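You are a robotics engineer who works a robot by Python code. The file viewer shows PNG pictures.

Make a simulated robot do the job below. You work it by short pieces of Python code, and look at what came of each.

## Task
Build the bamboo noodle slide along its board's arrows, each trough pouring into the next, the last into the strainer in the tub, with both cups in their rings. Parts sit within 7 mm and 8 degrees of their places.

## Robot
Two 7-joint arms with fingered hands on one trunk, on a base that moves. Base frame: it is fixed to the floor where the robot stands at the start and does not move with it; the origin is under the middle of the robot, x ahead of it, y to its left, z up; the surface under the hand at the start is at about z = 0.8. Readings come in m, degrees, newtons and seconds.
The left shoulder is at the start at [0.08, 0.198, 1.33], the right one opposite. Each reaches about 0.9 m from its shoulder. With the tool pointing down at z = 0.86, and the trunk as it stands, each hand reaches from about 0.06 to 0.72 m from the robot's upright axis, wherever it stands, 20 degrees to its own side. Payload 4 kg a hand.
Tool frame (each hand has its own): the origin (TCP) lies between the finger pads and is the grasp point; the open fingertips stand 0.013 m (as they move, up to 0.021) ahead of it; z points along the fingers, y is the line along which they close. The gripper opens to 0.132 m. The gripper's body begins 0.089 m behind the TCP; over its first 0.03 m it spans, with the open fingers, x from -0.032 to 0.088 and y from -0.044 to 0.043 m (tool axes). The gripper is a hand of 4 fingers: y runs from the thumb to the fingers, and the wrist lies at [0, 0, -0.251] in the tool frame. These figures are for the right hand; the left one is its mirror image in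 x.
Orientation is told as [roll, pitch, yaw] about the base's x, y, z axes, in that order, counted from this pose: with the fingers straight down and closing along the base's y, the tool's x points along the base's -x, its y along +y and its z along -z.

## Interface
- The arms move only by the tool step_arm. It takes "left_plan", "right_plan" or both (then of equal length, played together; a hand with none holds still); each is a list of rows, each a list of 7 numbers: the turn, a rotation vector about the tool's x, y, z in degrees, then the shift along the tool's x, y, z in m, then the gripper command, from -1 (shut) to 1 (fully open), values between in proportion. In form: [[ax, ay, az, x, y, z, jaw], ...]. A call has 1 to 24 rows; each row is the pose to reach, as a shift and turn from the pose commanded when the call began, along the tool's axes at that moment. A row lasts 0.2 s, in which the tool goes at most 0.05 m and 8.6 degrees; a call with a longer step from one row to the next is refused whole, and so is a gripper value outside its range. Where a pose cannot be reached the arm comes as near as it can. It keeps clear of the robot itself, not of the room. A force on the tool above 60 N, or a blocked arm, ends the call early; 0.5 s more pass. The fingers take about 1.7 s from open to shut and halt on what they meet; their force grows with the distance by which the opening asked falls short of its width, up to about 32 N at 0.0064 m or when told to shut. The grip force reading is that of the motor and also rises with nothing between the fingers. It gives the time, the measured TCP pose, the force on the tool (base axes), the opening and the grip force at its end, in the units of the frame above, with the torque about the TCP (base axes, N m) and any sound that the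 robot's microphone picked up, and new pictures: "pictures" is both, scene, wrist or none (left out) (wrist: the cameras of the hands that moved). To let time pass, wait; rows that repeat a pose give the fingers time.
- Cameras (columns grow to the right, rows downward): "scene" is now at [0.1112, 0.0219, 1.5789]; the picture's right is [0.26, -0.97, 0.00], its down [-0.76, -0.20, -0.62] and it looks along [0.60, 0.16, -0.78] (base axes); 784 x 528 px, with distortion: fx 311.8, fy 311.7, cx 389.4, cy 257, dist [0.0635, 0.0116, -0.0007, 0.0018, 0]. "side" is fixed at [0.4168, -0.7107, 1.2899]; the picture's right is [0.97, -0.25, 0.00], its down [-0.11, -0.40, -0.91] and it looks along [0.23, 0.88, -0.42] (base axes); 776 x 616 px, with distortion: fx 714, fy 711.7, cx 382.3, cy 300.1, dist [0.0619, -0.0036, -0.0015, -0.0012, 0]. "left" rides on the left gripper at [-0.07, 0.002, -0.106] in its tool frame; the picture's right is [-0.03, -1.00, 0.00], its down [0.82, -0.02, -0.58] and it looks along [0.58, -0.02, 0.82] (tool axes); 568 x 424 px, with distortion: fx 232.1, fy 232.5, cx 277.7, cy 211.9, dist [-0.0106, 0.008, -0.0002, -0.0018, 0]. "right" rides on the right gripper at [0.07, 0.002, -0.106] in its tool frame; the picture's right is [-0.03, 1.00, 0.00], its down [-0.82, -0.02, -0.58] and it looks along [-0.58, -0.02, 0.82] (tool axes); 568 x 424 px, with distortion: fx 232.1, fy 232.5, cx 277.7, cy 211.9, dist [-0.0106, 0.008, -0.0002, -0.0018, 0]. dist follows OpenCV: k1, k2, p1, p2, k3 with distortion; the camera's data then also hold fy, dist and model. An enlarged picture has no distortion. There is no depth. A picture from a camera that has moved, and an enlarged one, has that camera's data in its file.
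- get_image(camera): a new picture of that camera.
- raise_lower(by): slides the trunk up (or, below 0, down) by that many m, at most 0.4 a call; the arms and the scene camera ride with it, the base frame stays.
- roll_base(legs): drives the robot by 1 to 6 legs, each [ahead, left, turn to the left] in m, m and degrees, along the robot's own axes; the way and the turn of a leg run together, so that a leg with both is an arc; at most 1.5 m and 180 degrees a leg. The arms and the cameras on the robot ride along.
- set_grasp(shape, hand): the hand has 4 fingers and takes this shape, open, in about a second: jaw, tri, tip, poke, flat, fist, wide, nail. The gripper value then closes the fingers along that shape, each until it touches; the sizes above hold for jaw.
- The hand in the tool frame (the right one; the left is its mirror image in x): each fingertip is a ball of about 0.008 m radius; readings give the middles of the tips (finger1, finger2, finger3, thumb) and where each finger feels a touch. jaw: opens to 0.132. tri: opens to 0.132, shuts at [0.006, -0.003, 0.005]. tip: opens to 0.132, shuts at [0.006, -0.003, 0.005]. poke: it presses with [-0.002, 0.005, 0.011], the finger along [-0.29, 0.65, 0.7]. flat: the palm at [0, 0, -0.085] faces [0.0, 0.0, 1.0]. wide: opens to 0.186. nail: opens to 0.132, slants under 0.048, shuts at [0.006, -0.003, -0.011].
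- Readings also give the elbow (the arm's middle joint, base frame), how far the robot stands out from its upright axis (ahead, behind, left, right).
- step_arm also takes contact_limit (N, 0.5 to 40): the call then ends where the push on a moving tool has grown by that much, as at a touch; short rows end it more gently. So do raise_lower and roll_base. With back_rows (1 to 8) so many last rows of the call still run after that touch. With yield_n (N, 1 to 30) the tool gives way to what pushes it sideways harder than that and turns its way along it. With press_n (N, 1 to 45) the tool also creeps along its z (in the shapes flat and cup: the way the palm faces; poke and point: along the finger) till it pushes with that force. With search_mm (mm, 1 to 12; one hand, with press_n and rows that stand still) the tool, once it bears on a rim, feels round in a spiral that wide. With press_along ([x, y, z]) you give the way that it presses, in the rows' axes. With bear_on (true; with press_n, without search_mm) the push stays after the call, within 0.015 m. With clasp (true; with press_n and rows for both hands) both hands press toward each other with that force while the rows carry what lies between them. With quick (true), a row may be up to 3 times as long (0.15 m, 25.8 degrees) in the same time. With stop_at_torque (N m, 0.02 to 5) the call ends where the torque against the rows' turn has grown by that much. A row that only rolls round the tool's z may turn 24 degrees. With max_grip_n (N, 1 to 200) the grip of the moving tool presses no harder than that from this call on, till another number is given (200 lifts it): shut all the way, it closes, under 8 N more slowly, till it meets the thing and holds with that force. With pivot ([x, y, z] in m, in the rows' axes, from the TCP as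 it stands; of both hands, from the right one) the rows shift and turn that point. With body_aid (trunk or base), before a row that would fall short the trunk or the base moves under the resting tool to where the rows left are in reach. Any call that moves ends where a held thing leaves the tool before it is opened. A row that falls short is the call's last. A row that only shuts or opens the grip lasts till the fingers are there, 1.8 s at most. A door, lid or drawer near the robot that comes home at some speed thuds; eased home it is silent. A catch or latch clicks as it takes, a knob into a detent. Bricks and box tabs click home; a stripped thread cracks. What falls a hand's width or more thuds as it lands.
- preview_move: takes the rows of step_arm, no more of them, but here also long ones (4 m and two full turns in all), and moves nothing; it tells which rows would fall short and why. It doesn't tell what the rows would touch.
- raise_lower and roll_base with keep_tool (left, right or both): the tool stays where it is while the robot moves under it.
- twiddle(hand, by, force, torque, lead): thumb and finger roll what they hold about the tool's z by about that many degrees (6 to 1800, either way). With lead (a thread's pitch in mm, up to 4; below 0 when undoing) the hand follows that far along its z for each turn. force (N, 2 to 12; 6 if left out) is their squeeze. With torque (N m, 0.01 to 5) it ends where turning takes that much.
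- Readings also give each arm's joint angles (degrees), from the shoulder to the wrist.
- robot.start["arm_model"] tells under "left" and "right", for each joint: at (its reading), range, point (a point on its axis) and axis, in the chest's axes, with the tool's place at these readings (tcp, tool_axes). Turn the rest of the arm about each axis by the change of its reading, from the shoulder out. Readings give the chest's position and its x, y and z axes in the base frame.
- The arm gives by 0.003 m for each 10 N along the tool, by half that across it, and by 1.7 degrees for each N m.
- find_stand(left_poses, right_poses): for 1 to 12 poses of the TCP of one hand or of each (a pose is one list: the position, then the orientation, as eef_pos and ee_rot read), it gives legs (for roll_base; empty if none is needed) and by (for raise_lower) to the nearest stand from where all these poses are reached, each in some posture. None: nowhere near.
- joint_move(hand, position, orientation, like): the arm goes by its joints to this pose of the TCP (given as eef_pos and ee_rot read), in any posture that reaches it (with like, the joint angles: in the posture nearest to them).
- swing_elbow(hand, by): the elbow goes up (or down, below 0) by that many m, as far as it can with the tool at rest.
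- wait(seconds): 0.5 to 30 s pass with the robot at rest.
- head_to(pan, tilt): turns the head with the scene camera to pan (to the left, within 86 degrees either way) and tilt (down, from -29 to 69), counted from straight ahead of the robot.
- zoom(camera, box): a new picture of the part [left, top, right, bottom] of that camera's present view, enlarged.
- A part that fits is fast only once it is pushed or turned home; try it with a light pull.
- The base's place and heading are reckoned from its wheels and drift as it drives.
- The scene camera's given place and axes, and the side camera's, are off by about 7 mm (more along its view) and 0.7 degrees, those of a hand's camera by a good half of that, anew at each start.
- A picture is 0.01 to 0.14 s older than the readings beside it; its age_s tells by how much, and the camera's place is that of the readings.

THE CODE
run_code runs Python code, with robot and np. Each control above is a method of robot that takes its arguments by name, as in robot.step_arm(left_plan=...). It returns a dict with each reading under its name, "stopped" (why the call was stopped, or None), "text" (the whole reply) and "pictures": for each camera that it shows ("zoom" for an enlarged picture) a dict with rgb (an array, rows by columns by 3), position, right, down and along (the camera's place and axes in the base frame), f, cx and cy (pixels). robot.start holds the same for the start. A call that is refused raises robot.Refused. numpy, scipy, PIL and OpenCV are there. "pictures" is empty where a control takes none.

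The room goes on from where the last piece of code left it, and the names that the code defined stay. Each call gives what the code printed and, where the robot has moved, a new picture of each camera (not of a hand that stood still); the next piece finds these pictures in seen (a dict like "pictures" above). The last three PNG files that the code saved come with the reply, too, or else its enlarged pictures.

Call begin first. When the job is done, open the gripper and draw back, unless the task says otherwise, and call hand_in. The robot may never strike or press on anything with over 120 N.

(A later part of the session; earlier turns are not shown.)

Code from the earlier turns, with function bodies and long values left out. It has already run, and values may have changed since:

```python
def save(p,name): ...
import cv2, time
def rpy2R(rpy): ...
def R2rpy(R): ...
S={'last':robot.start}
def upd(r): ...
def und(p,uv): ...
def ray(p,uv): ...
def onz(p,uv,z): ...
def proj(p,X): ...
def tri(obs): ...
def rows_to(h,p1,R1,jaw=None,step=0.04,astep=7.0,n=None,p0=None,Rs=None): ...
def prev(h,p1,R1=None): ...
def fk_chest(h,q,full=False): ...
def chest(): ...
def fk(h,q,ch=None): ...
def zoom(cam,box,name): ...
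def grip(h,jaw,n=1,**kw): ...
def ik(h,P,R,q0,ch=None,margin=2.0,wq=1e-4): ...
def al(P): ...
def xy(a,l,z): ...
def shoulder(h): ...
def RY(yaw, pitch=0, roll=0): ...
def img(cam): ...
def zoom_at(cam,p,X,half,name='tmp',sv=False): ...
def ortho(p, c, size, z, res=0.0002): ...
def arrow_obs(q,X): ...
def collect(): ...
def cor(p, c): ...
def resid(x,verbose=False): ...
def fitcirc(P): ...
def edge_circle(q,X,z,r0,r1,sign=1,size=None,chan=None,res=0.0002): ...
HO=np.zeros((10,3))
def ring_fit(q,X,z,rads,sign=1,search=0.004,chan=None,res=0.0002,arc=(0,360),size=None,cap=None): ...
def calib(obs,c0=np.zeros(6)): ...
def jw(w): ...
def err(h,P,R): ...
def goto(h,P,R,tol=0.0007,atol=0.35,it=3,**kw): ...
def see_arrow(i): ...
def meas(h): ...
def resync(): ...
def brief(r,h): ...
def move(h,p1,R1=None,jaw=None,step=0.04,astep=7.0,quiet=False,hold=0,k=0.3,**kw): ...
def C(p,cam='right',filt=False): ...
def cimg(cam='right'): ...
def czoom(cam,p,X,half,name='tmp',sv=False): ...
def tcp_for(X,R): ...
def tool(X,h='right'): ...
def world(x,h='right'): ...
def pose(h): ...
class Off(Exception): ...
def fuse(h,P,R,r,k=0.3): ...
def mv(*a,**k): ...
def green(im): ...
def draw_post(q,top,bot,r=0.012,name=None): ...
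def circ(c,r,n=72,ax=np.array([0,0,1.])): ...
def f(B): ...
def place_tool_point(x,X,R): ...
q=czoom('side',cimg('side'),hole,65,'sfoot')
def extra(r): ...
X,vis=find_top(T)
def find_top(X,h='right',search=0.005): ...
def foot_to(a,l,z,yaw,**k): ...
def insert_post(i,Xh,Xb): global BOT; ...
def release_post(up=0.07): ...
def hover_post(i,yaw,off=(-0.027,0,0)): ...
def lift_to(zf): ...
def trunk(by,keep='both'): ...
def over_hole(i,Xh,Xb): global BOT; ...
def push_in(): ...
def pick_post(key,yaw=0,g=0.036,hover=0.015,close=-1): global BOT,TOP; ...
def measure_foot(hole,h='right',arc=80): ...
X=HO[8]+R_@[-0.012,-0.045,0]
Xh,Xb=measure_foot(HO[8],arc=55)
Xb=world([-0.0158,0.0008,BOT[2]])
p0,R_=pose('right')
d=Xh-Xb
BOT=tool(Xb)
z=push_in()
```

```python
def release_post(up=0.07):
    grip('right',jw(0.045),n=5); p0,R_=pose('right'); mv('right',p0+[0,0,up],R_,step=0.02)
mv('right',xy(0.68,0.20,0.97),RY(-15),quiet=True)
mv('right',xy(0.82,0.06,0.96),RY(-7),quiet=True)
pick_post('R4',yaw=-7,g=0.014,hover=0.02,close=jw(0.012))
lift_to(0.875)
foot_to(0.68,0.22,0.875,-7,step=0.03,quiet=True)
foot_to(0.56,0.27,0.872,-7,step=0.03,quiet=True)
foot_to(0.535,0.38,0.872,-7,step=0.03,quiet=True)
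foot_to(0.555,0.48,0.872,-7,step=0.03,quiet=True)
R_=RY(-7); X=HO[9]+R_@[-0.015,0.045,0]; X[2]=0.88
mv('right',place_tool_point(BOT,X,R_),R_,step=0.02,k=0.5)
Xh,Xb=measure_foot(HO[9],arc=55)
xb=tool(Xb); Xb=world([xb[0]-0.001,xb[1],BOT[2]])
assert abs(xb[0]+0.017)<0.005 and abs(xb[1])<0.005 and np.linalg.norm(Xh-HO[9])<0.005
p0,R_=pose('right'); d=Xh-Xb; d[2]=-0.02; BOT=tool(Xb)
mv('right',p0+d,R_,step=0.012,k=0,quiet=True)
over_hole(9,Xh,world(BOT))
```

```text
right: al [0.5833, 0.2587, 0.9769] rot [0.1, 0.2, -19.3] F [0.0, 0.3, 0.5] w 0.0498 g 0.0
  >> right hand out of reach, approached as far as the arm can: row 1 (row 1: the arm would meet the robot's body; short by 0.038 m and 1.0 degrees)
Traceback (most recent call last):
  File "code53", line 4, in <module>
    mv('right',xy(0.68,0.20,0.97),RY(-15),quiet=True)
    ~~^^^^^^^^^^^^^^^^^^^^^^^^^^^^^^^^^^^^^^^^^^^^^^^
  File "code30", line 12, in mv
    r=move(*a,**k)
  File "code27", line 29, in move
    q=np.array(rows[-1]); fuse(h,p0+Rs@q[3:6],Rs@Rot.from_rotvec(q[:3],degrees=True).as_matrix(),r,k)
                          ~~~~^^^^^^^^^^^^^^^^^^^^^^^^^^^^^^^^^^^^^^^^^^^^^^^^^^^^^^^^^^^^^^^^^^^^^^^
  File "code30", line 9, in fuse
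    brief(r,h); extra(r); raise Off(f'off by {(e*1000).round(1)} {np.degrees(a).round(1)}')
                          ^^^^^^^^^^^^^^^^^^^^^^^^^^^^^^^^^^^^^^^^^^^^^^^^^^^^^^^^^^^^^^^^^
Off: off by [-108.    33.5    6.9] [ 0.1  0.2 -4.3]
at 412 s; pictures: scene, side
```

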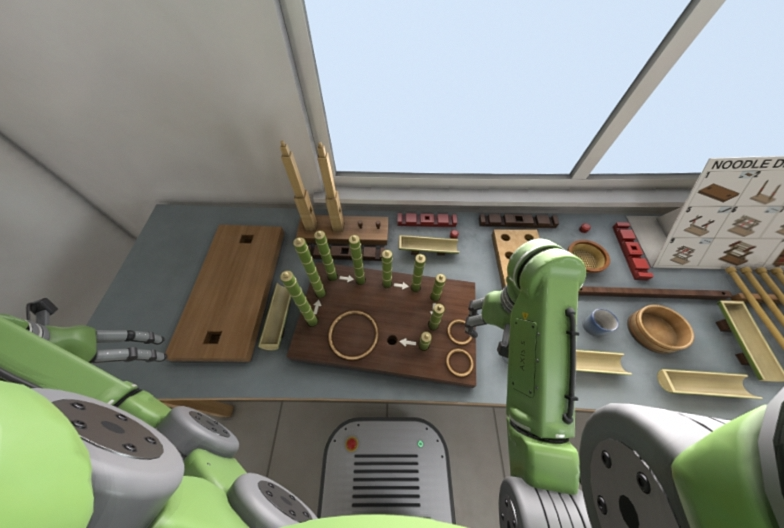

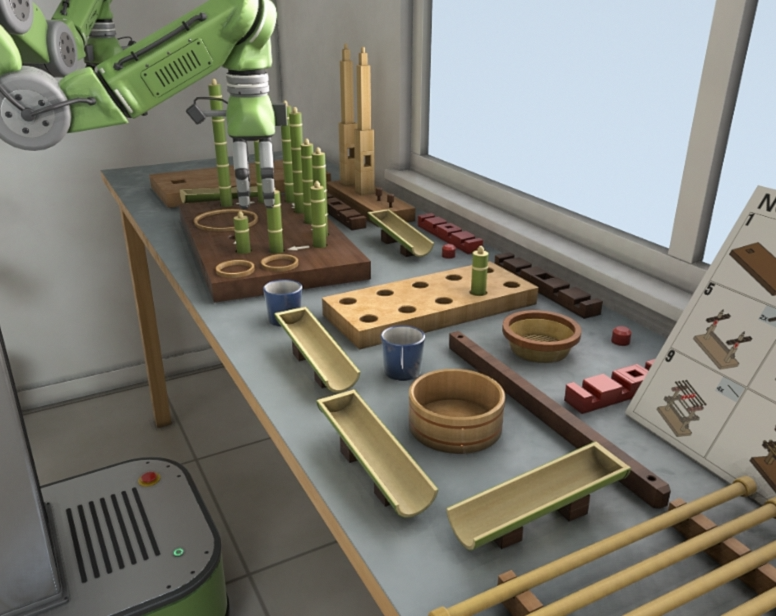

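```python
print(S['last']['right_joint angles'],S['last']['right_elbow'])
R_=pose('right')[1]
prev('right',xy(0.68,0.26,0.98),R_)
prev('right',xy(0.58,0.26,0.95),R_)
```

```text
[6.3, -50.3, 68.6, 98.6, 109.9, 159.7, 33.5] [0.2163, 0.3476, 1.1198]
every row is in reach
right fingertips at the last pose, as now bent (base frame): [[0.581, 0.451, 0.976], [0.617, 0.448, 0.976], [0.611, 0.383, 0.975], [0.575, 0.385, 0.975]]
every row is in reach
right fingertips at the last pose, as now bent (base frame): [[0.484, 0.427, 0.945], [0.52, 0.423, 0.945], [0.515, 0.359, 0.945], [0.479, 0.361, 0.945]]
at 412 s; pictures: scene, side
```

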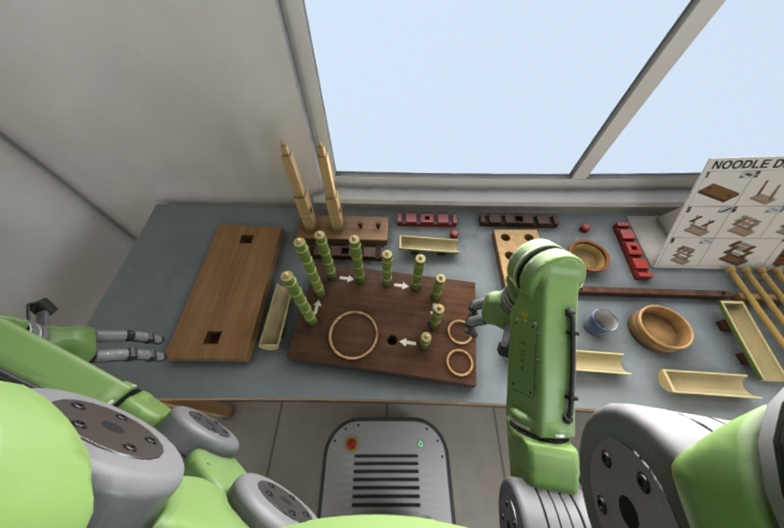

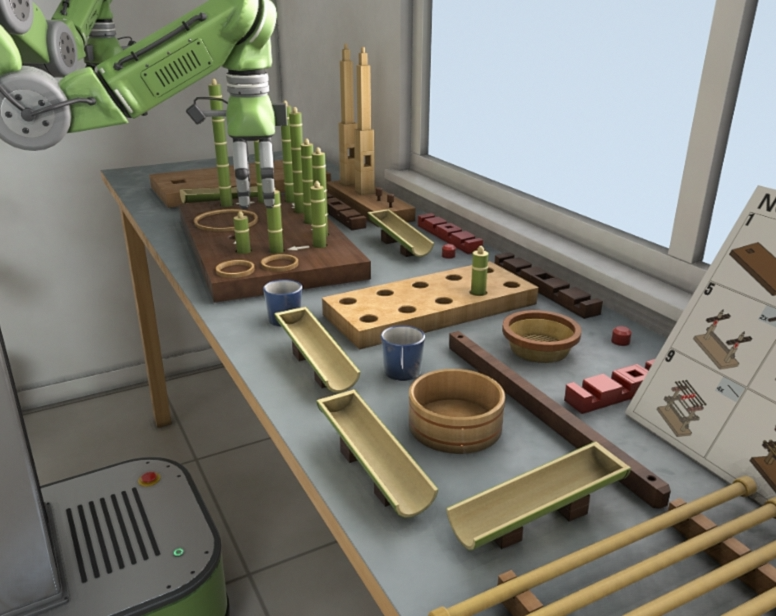

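```python
mv('right',xy(0.68,0.255,0.98),pose('right')[1],quiet=True)
mv('right',xy(0.82,0.06,0.96),RY(-7),quiet=True)
pick_post('R4',yaw=-7,g=0.014,hover=0.02,close=jw(0.012))
lift_to(0.88)
foot_to(0.70,0.22,0.89,-7,step=0.03,quiet=True)
trunk(0.07,'right')
foot_to(0.64,0.27,0.925,-7,step=0.03,quiet=True)
foot_to(0.575,0.31,0.925,-7,step=0.03,quiet=True)
foot_to(0.585,0.48,0.925,-7,step=0.03,quiet=True)
R_=RY(-7); X=HO[9]+R_@[-0.015,0.045,0]; X[2]=0.88
mv('right',place_tool_point(BOT,X,R_),R_,step=0.02,k=0.5)
Xh,Xb=measure_foot(HO[9],arc=55)
xb=tool(Xb); Xb=world([xb[0]-0.001,xb[1],BOT[2]])
assert abs(xb[0]+0.017)<0.005 and abs(xb[1])<0.005 and np.linalg.norm(Xh-HO[9])<0.005
p0,R_=pose('right'); d=Xh-Xb; d[2]=-0.02; BOT=tool(Xb)
mv('right',p0+d,R_,step=0.012,k=0,quiet=True)
over_hole(9,Xh,world(BOT))
```

```text
right: al [0.8461, 0.0563, 0.9161] rot [0.0, 0.0, -7.0] F [-0.3, 0.4, -0.8] w 0.0498 g 0.1
top [0.8648 0.0478 0.8914] shift mm [ 1.8 -4.   0. ] r 0.0115 score 0.86
right: al [0.8465, 0.0501, 0.8838] rot [0.0, 0.1, -7.1] F [0.2, -0.3, -0.4] w 0.0403 g 0.1
right: al [0.8466, 0.0501, 0.8839] rot [0.0, 0.0, -7.1] F [0.3, -0.1, -0.4] w 0.0165 g 19.9 Fm [0.21, -0.11, -0.07]
  tips [[0.0177, 0.0041, 0.0], [-0.0182, 0.0175, 0.0053], [-0.0179, -0.0171, 0.0041], [0.0181, -0.0073, 0.0011]]
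touch [None, [-0.0179, 0.0121, 0.0051], [-0.0191, -0.0119, 0.0039], None]
top [0.8644 0.05   0.8914] shift mm [0.3 0.6 0. ] r 0.0114 score 0.82
TOP [-0.0181  0.0009 -0.0087]
BOT [-0.018   0.0009  0.0762]
right: al [0.846, 0.0506, 0.897] rot [0.0, 0.0, -7.1] F [0.3, -0.5, -0.9] w 0.0161 g 20.2 Fm [0.35, 0.15, -0.01]
touch [None, [-0.0177, 0.0115, 0.0057], [-0.0193, -0.0115, 0.0041], None]
right: al [0.8457, 0.0499, 0.9574] rot [0.0, 0.0, -7.0] F [0.3, 0.4, -0.4] w 0.0161 g 20.2
trunk [-0.84, 0.0] None
right: al [0.681, 0.2214, 0.9661] rot [0.0, 0.0, -7.0] F [-0.3, -0.3, -0.8] w 0.0161 g 20.0
left: al [0.5016, 0.9757, 1.0565] rot [0.1, 0.3, 29.0] F [0.1, -0.1, -0.3] w 0.1317 g 0.0
  >> right hand out of reach, approached as far as the arm can: row 1
right: al [0.6026, 0.5087, 0.9559] rot [-0.1, 0.0, -7.0] F [0.5, 0.2, -0.1] w 0.0162 g 19.7
hole [0.6031 0.466  0.8328] [1.6 0.6 0. ] 0.0123 0.89 | foot [0.617  0.5109 0.8798] tool [-0.0134  0.0035  0.0762] 0.0117 0.19
at 436 s; pictures: scene, right, left, side, v.png, s1.png
```

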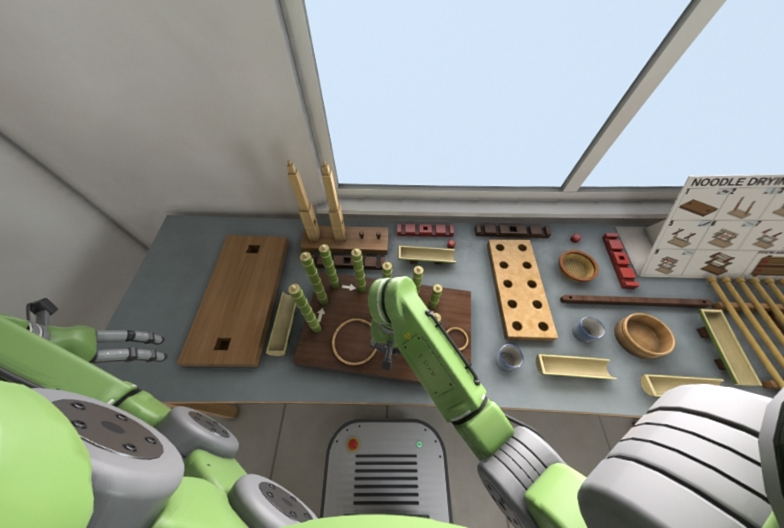

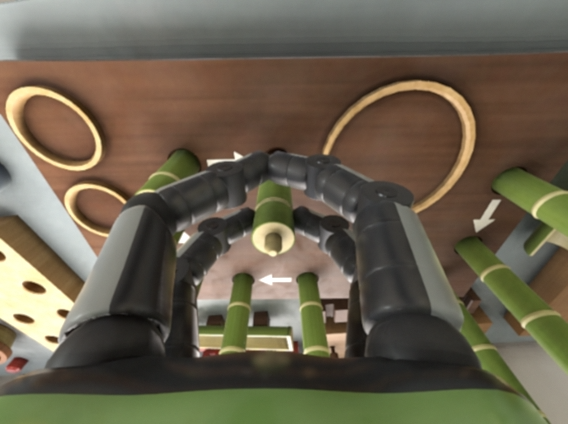

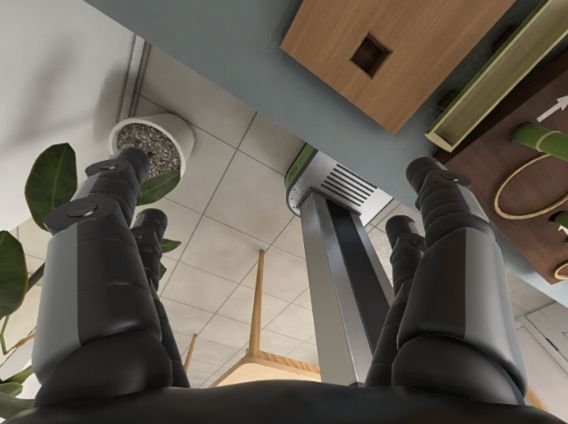

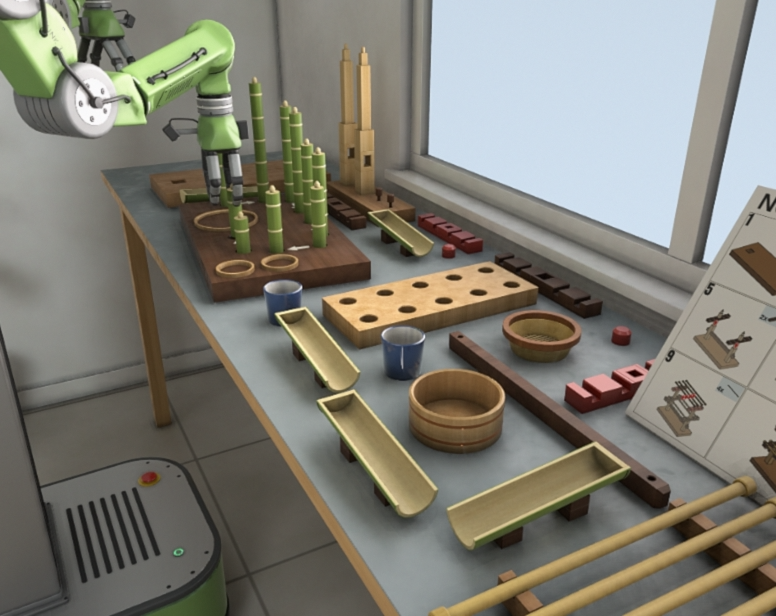

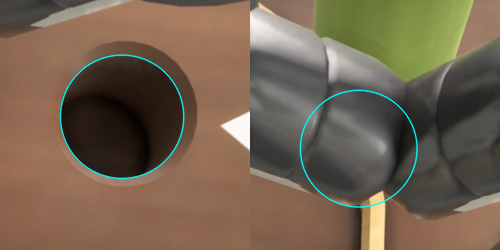

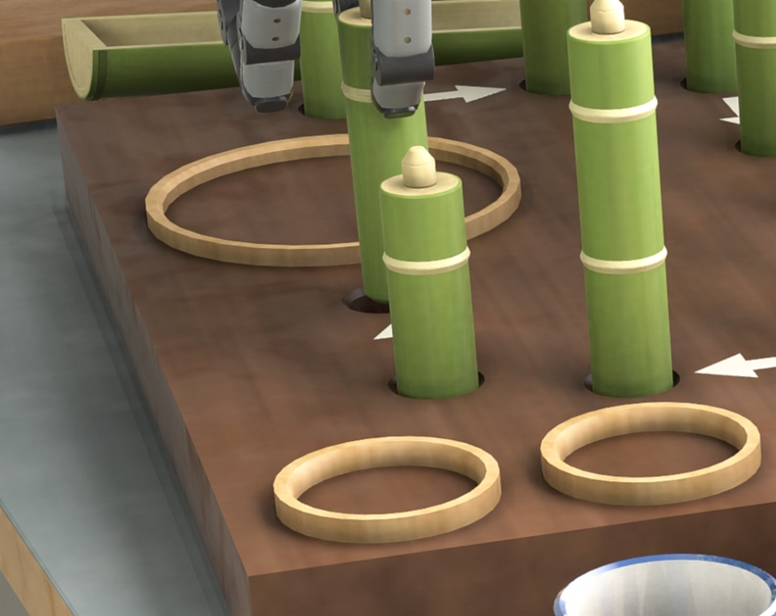

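```python
over_hole(9,Xh,world([-0.0168,0.0006,BOT[2]]))
zoom('right',[200,100,344,208],'a3')
```

```text
at 437 s; pictures: scene, side, s1.png, a3.png
```

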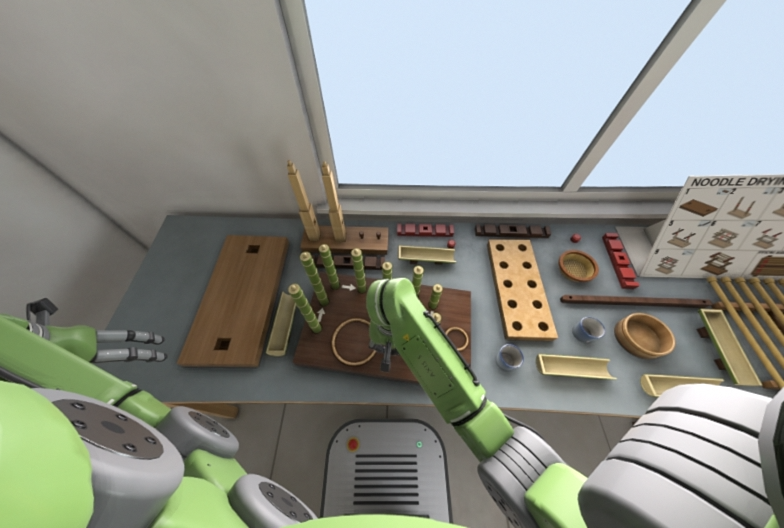

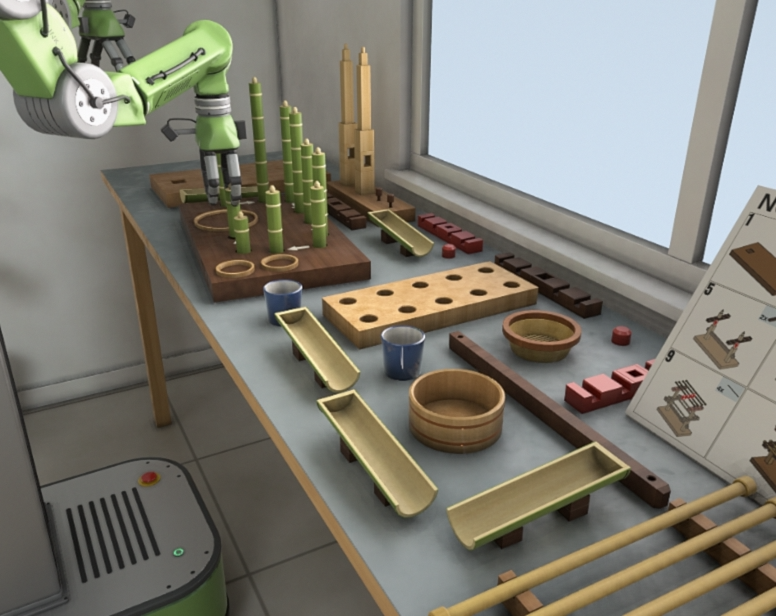

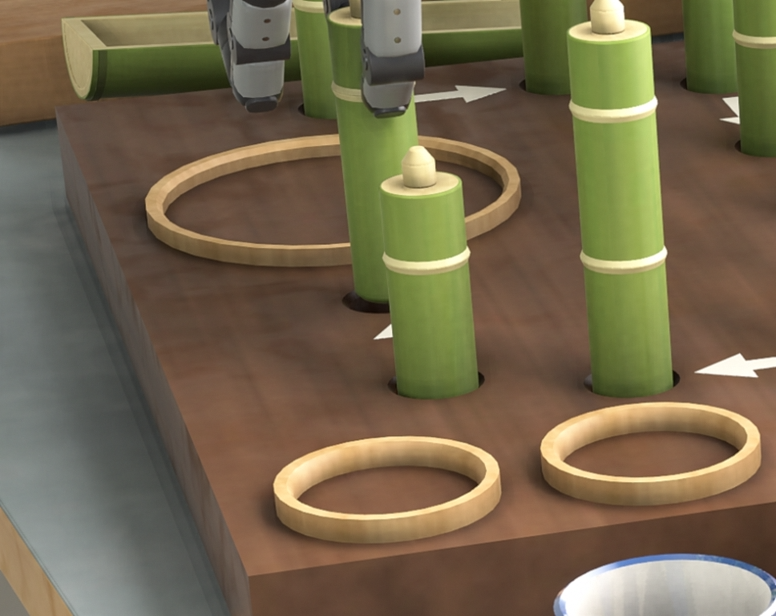

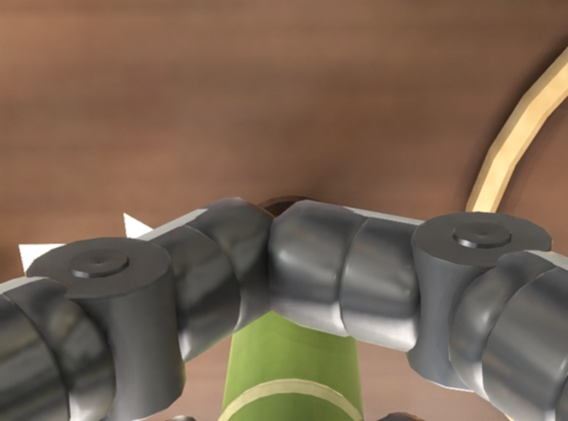

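```python
p0,R_=pose('right'); mv('right',p0+xy(-0.0006,0,0),R_,k=0,quiet=True)
z=push_in(); assert z<0.813
release_post(0.07)
mv('right',xy(0.60,0.40,1.0),RY(-7),quiet=True)
mv('right',xy(0.66,0.26,1.02),RY(0),quiet=True)
mv('right',xy(0.66,0.05,1.0),RY(0),jaw=1.0,quiet=True)
q=C(zoom('side',[190,65,360,270],'posts'),'side')
TOPZ=np.repeat([1.0775,1.031,0.9845,0.938,0.892],2)
vis=q['rgb'].copy()
for i in range(10):
    uv=proj(q,circ(np.r_[HO[i,:2],TOPZ[i]],0.012)); cv2.polylines(vis,[(uv*16).astype(np.int32)],True,(255,0,255),1,cv2.LINE_AA,4)
save(cv2.resize(vis,None,fx=2,fy=2,interpolation=cv2.INTER_CUBIC),'posts.png')
```

```text
right: al [0.5863, 0.4681, 0.91] rot [-0.1, 0.0, -7.1] F [0.3, 0.4, 0.4] w 0.0163 g 19.6 STOPPED: stopped in row 5 (right hand): the force on the tool changed by as much as was asked; the commanded pose now lies on the row's line, as far along as the tool got
foot z 0.8338 [None, [-0.0186, 0.0111, 0.0035], [-0.0195, -0.0124, 0.0039], None]
Traceback (most recent call last):
  File "code57", line 3, in <module>
    z=push_in(); assert z<0.813
                        ^^^^^^^
AssertionError
at 438 s; pictures: scene, right, side
```

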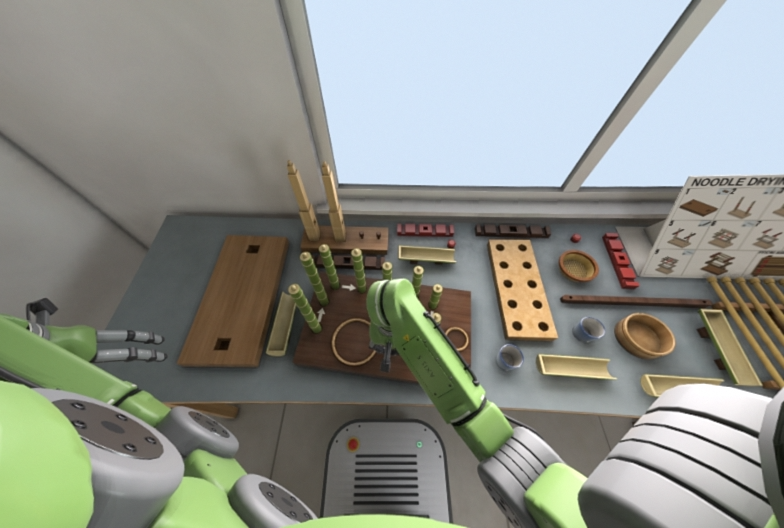

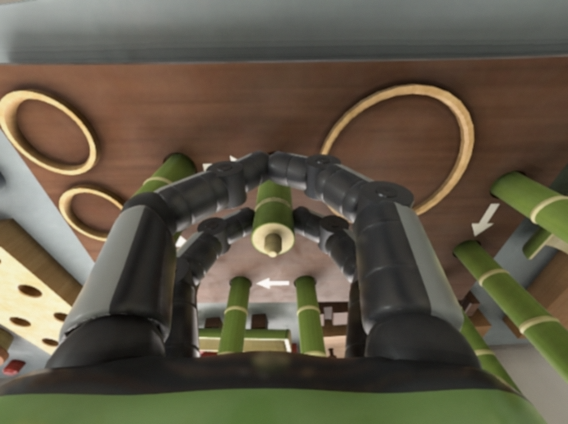

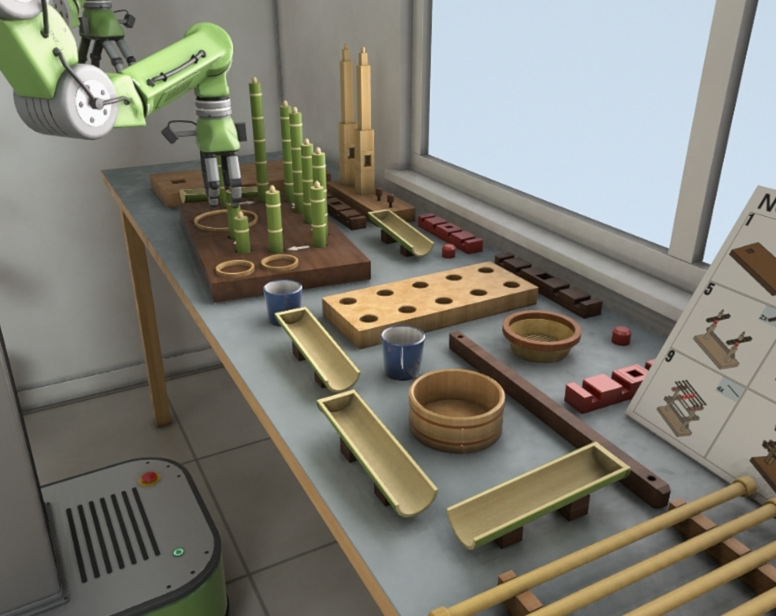

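```python
czoom('side',cimg('side'),HO[9],50,'s1',True)
zoom('right',[225,120,320,191],'a3')
r=upd(robot.wait(seconds=0.6)); print(r['right_mean force'],r['right_ft_torque'])
zoom('scene',[350,310,430,364],'a4')
```

```text
[-0.03, -0.12, -0.13] [0.0, -0.03, -0.02]
at 439 s; pictures: scene, side, s1.png, a3.png, a4.png
```

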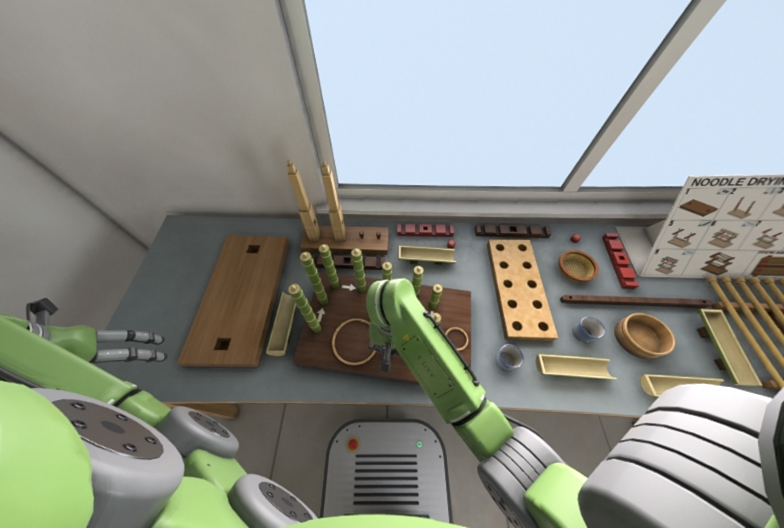

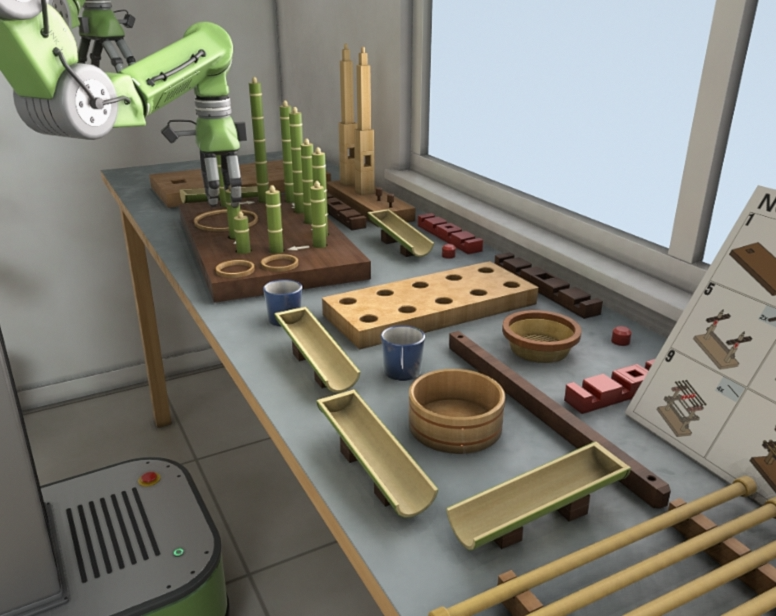

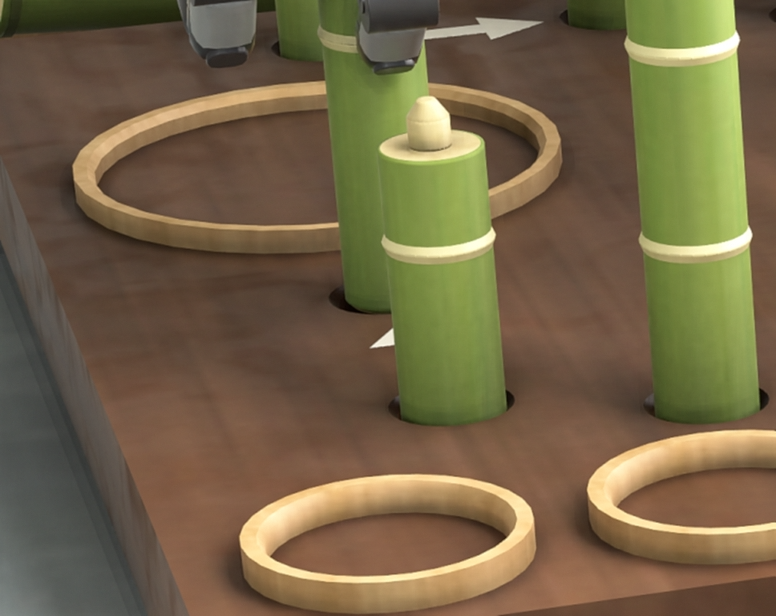

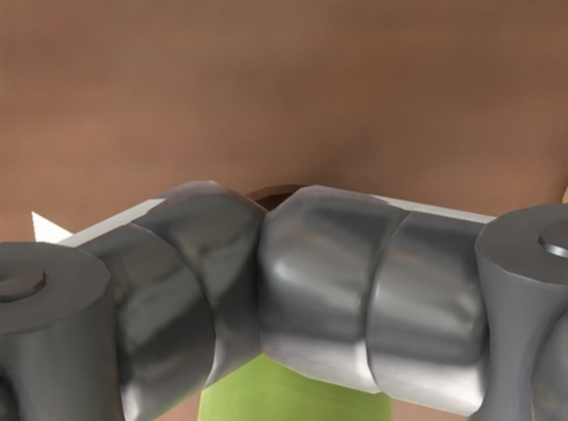

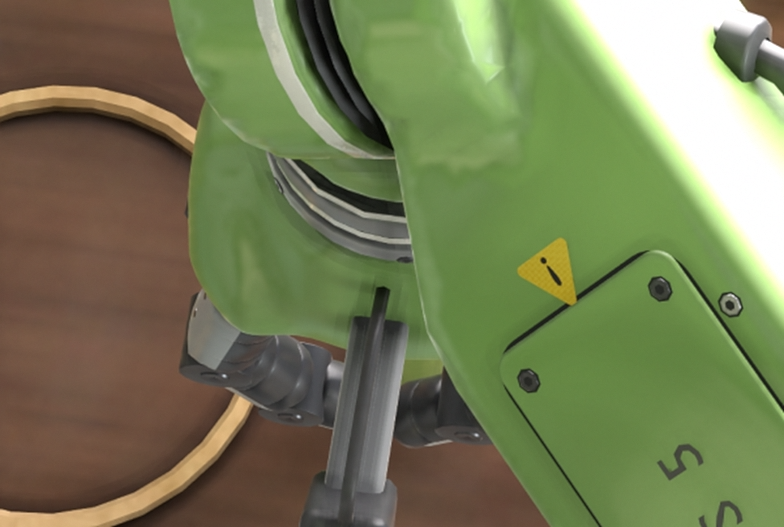

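```python
p0,R_=pose('right'); mv('right',p0+xy(-0.0006,0.0012,0.002),R_,k=0,quiet=True)
p0,R_=pose('right')
r=move('right',p0+[0,0,-0.036],R_,step=0.002,contact_limit=6,k=0); z=world(BOT)[2]; print(z)
czoom('side',cimg('side'),HO[9],50,'s1',True)
```

```text
right: al [0.5857, 0.4689, 0.9127] rot [-0.1, 0.0, -7.0] F [0.2, 0.4, 0.2] w 0.0163 g 20.2 STOPPED: stopped in row 5 (right hand): the force on the tool changed by as much as was asked; the commanded pose now lies on the row's line, as far along as the tool got
0.8364991488436722
at 441 s; pictures: scene, side, s1.png
```

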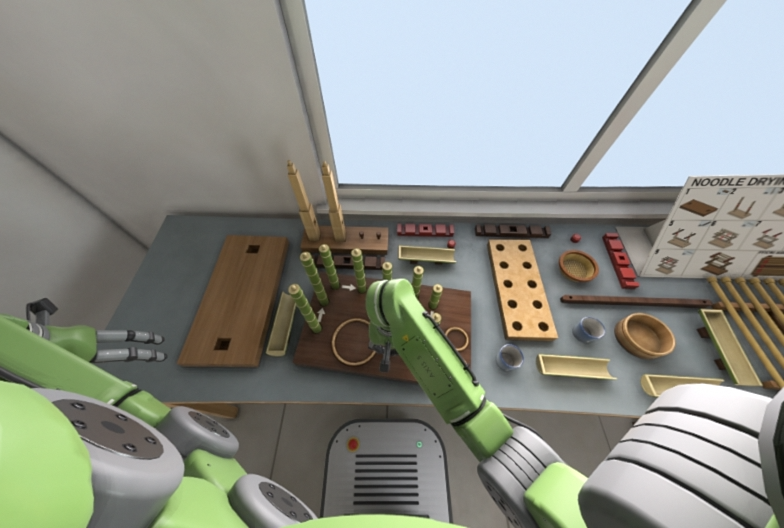

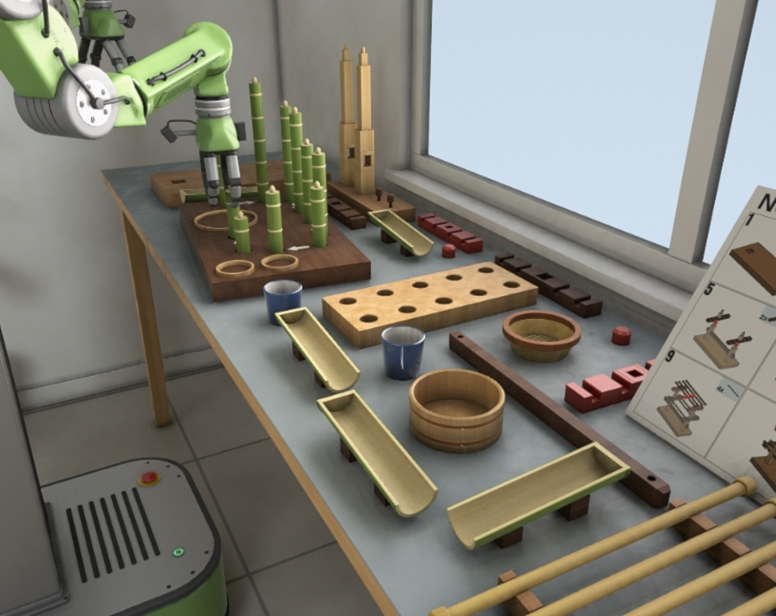

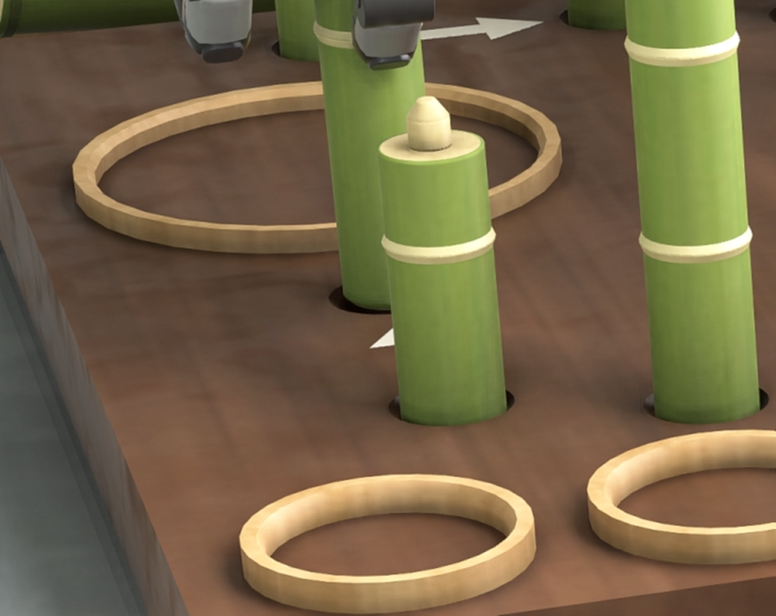

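```python
p0,R_=pose('right'); mv('right',p0+xy(-0.0010,-0.0026,0.002),R_,k=0,quiet=True)
p0,R_=pose('right')
r=move('right',p0+[0,0,-0.038],R_,step=0.002,contact_limit=6,k=0); z=world(BOT)[2]; print(z)
czoom('side',cimg('side'),HO[9],50,'s1',True)
```

```text
right: al [0.5859, 0.4672, 0.8859] rot [0.1, -0.2, -7.1] F [-0.3, 0.1, 1.2] w 0.0163 g 20.0 STOPPED: stopped in row 19 (right hand): the force on the tool changed by as much as was asked; the commanded pose now lies on the row's line, as far along as the tool got
0.8097603504103892
at 446 s; pictures: scene, right, side, s1.png
```

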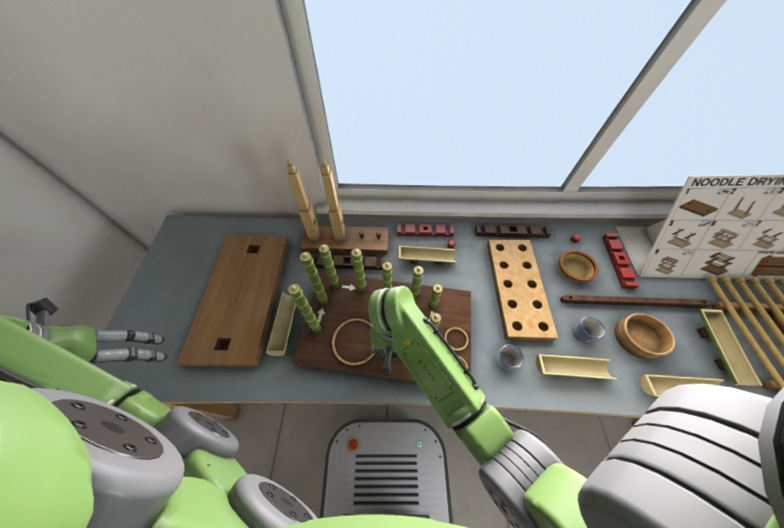

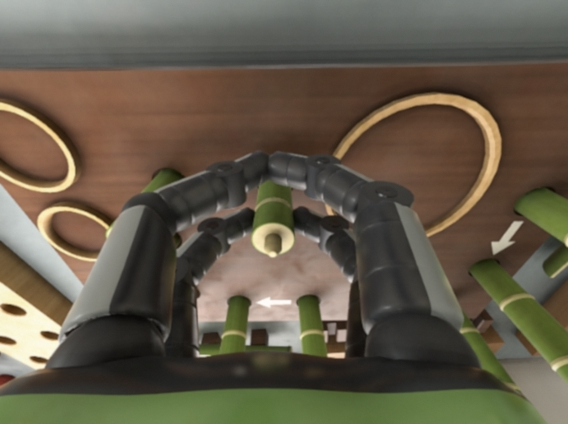

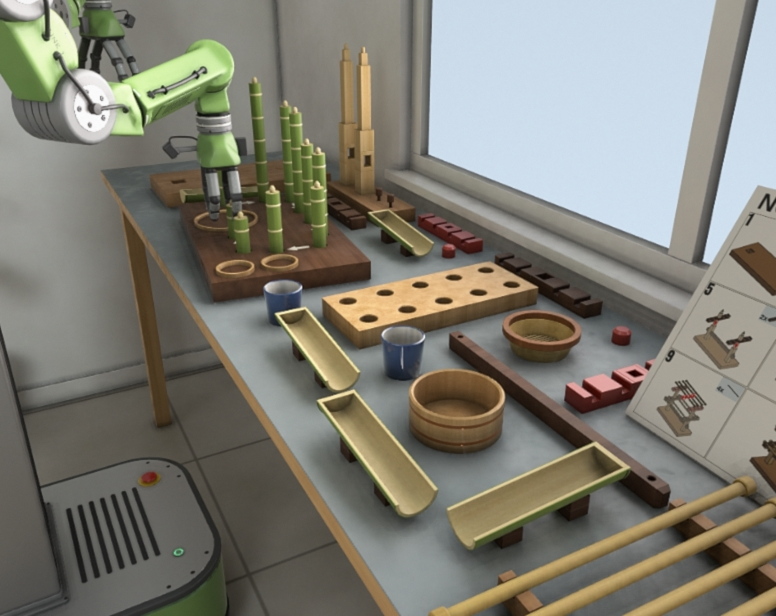

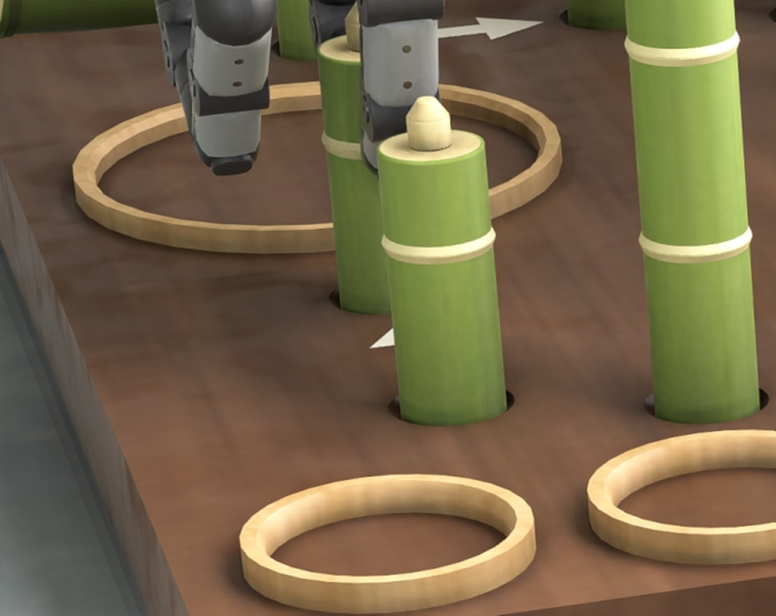

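```python
grip('right',jw(0.04),n=5); p0,R_=pose('right'); mv('right',p0+[0,0,0.09],R_,step=0.02)
mv('right',xy(0.60,0.38,1.02),RY(-7),quiet=True)
mv('right',xy(0.66,0.26,1.02),RY(0),quiet=True)
mv('right',xy(0.66,0.05,1.0),RY(0),jaw=1.0,quiet=True)
q=C(zoom('side',[190,65,360,270],'posts'),'side')
TOPZ=np.repeat([1.0775,1.031,0.9845,0.938,0.892],2)
vis=q['rgb'].copy()
for i in range(10):
    uv=proj(q,circ(np.r_[HO[i,:2],TOPZ[i]],0.012)); cv2.polylines(vis,[(uv*16).astype(np.int32)],True,(255,0,255),1,cv2.LINE_AA,4)
save(cv2.resize(vis,None,fx=2,fy=2,interpolation=cv2.INTER_CUBIC),'posts.png')
```

```text
right: al [0.5846, 0.4679, 0.8873] rot [0.1, -0.2, -7.1] F [0.0, 0.4, -0.6] w 0.0393 g 0.1 Fm [-0.07, -0.14, 0.0]
  tips [[0.0183, 0.028, 0.0063], [-0.017, 0.0277, 0.0053], [-0.0184, -0.0271, 0.0048], [0.0184, -0.0281, 0.0049]]
right: al [0.5848, 0.466, 0.976] rot [0.1, -0.2, -7.1] F [-0.1, 0.2, -0.2] w 0.0393 g 0.0
at 455 s; pictures: scene, right, side, posts.png
```

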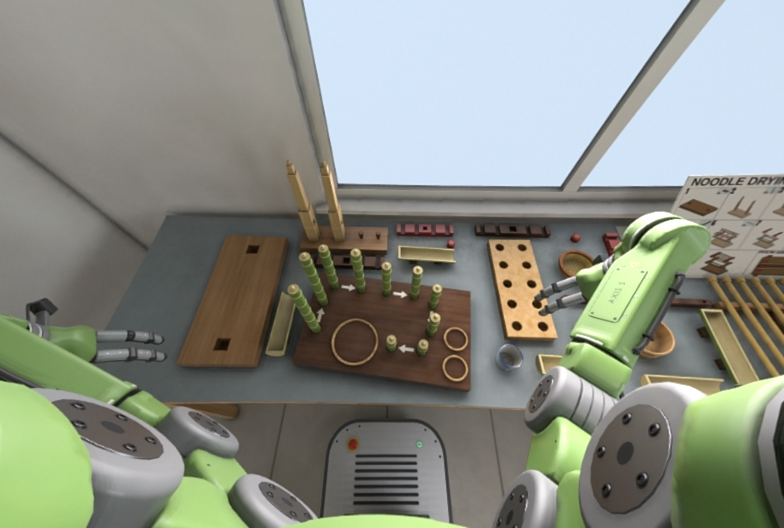

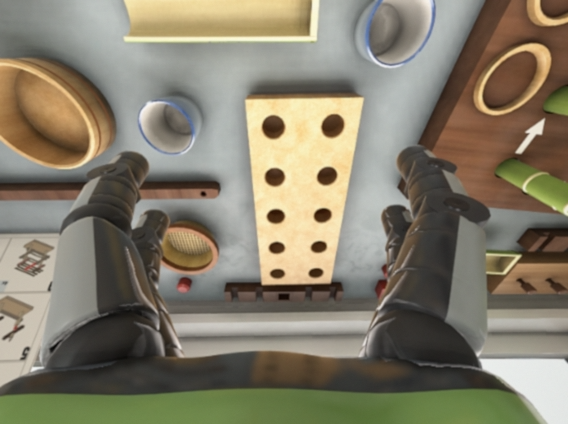

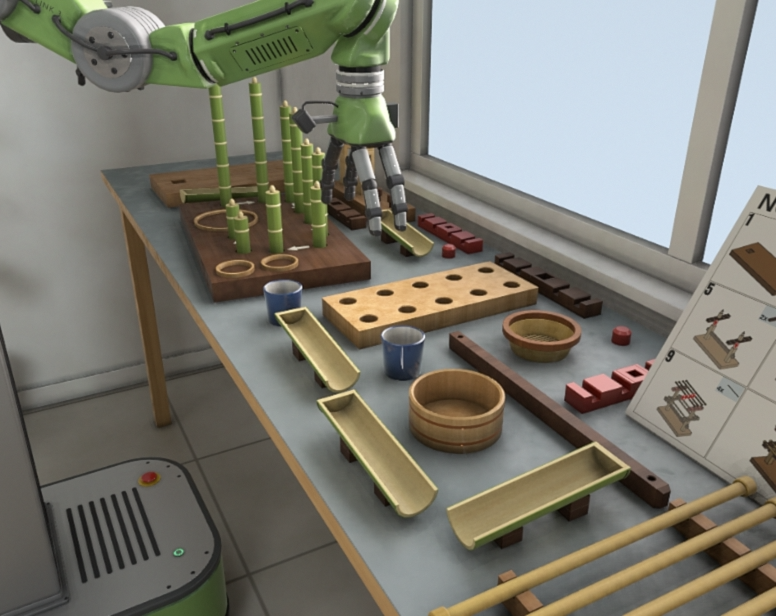

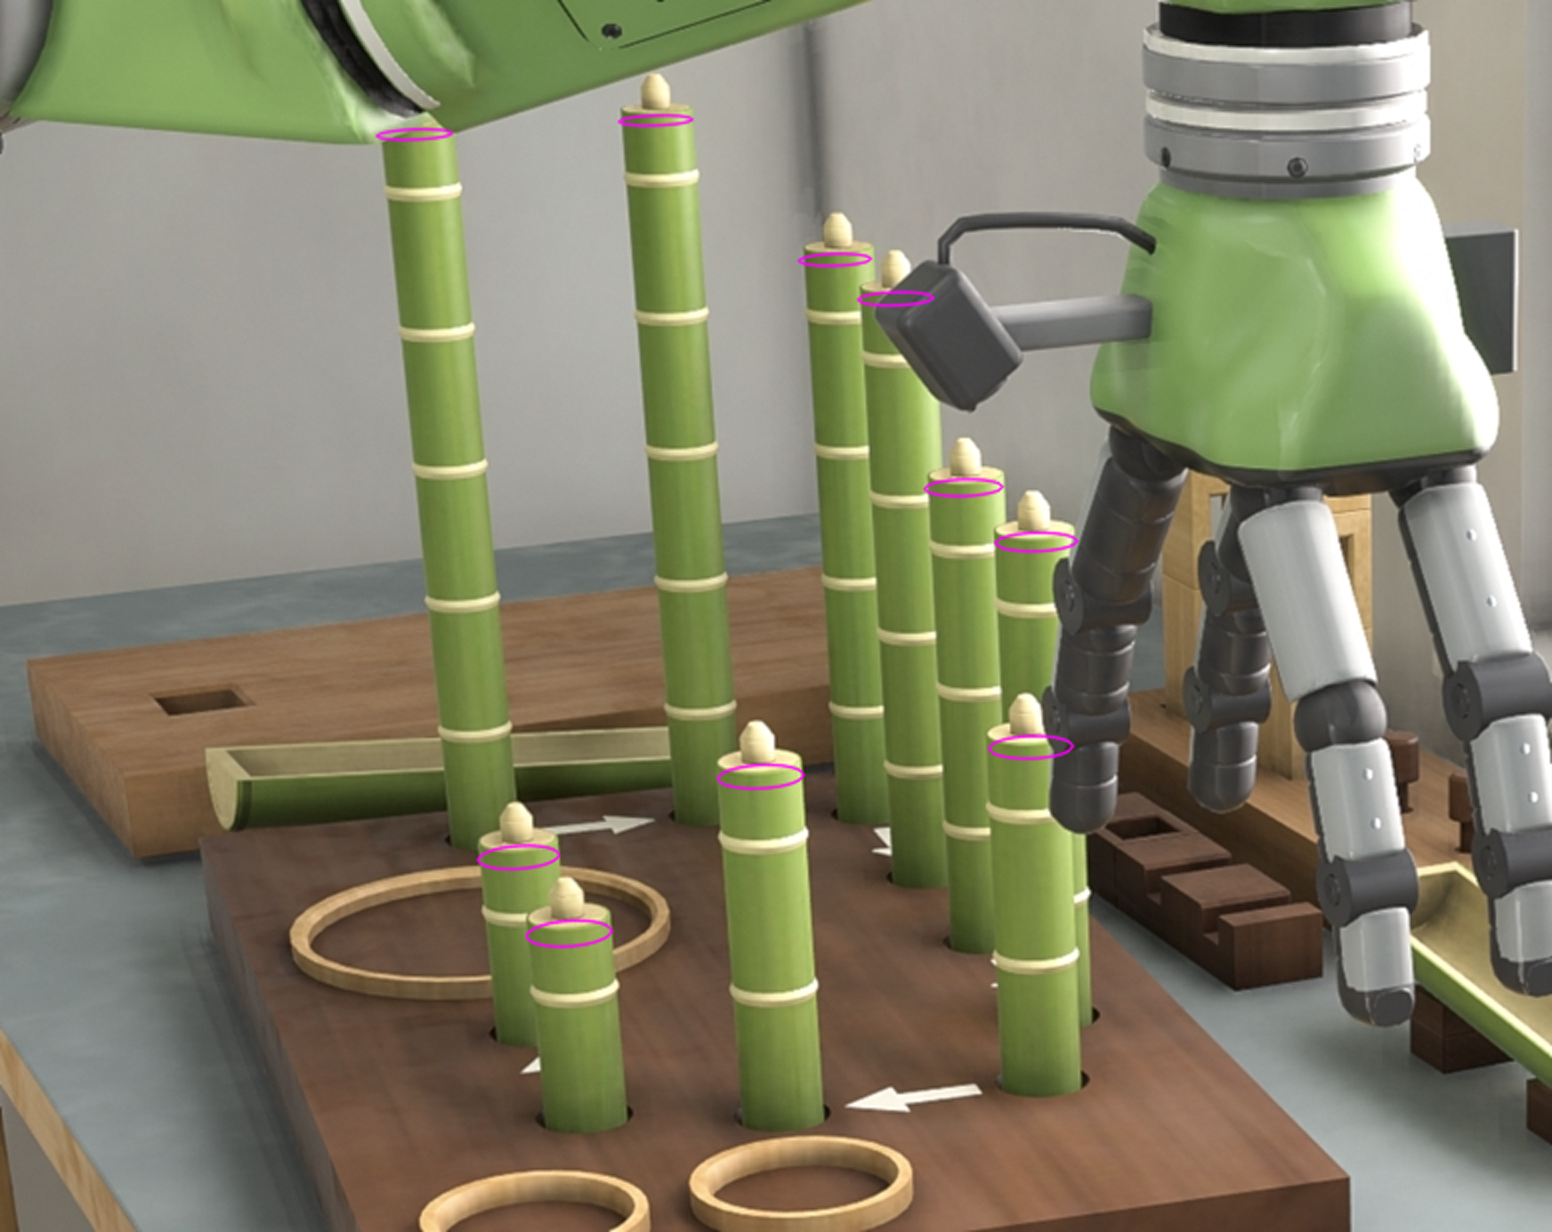

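```python
TOPZ=np.repeat([1.0805,1.034,0.9875,0.941,0.895],2)
mv('right',xy(0.70,-0.10,0.97),RY(0),quiet=True)
trunk(-0.10,'right')
mv('right',xy(0.68,-0.20,0.96),RY(0),k=0.5)
TUB=xy(0.6475,-0.2024,0.8414)
p=cimg(); qa=czoom('right',p,TUB,110,'tub1')
im,G=ortho(qa,TUB,0.14,0.8414); save(im,'o1.png')
mv('right',xy(0.69,-0.17,0.96),RY(-90),k=0.5)
p=cimg(); qb=czoom('right',p,TUB,110,'tub2')
im,G=ortho(qb,TUB,0.14,0.8414); save(im,'o2.png')
```

```text
trunk [-0.793, 0.047] None
right: al [0.7017, -0.0981, 0.9687] rot [0.2, -0.0, 0.3] F [-0.5, 0.1, 0.1] w 0.131 g 0.1
left: al [0.5022, 0.9721, 0.996] rot [0.2, 0.2, 28.7] F [0.2, 0.5, -0.1] w 0.1317 g 0.2
  >> right hand out of reach, approached as far as the arm can: row 1
right: al [0.6802, -0.2001, 0.9624] rot [-0.1, 0.0, -0.3] F [0.2, 0.0, -0.2] w 0.131 g 0.0
right: al [0.6904, -0.1711, 0.9618] rot [-0.1, 0.1, -90.1] F [0.3, 0.1, 0.1] w 0.131 g 0.0
at 465 s; pictures: scene, right, left, side, o1.png, o2.png
```

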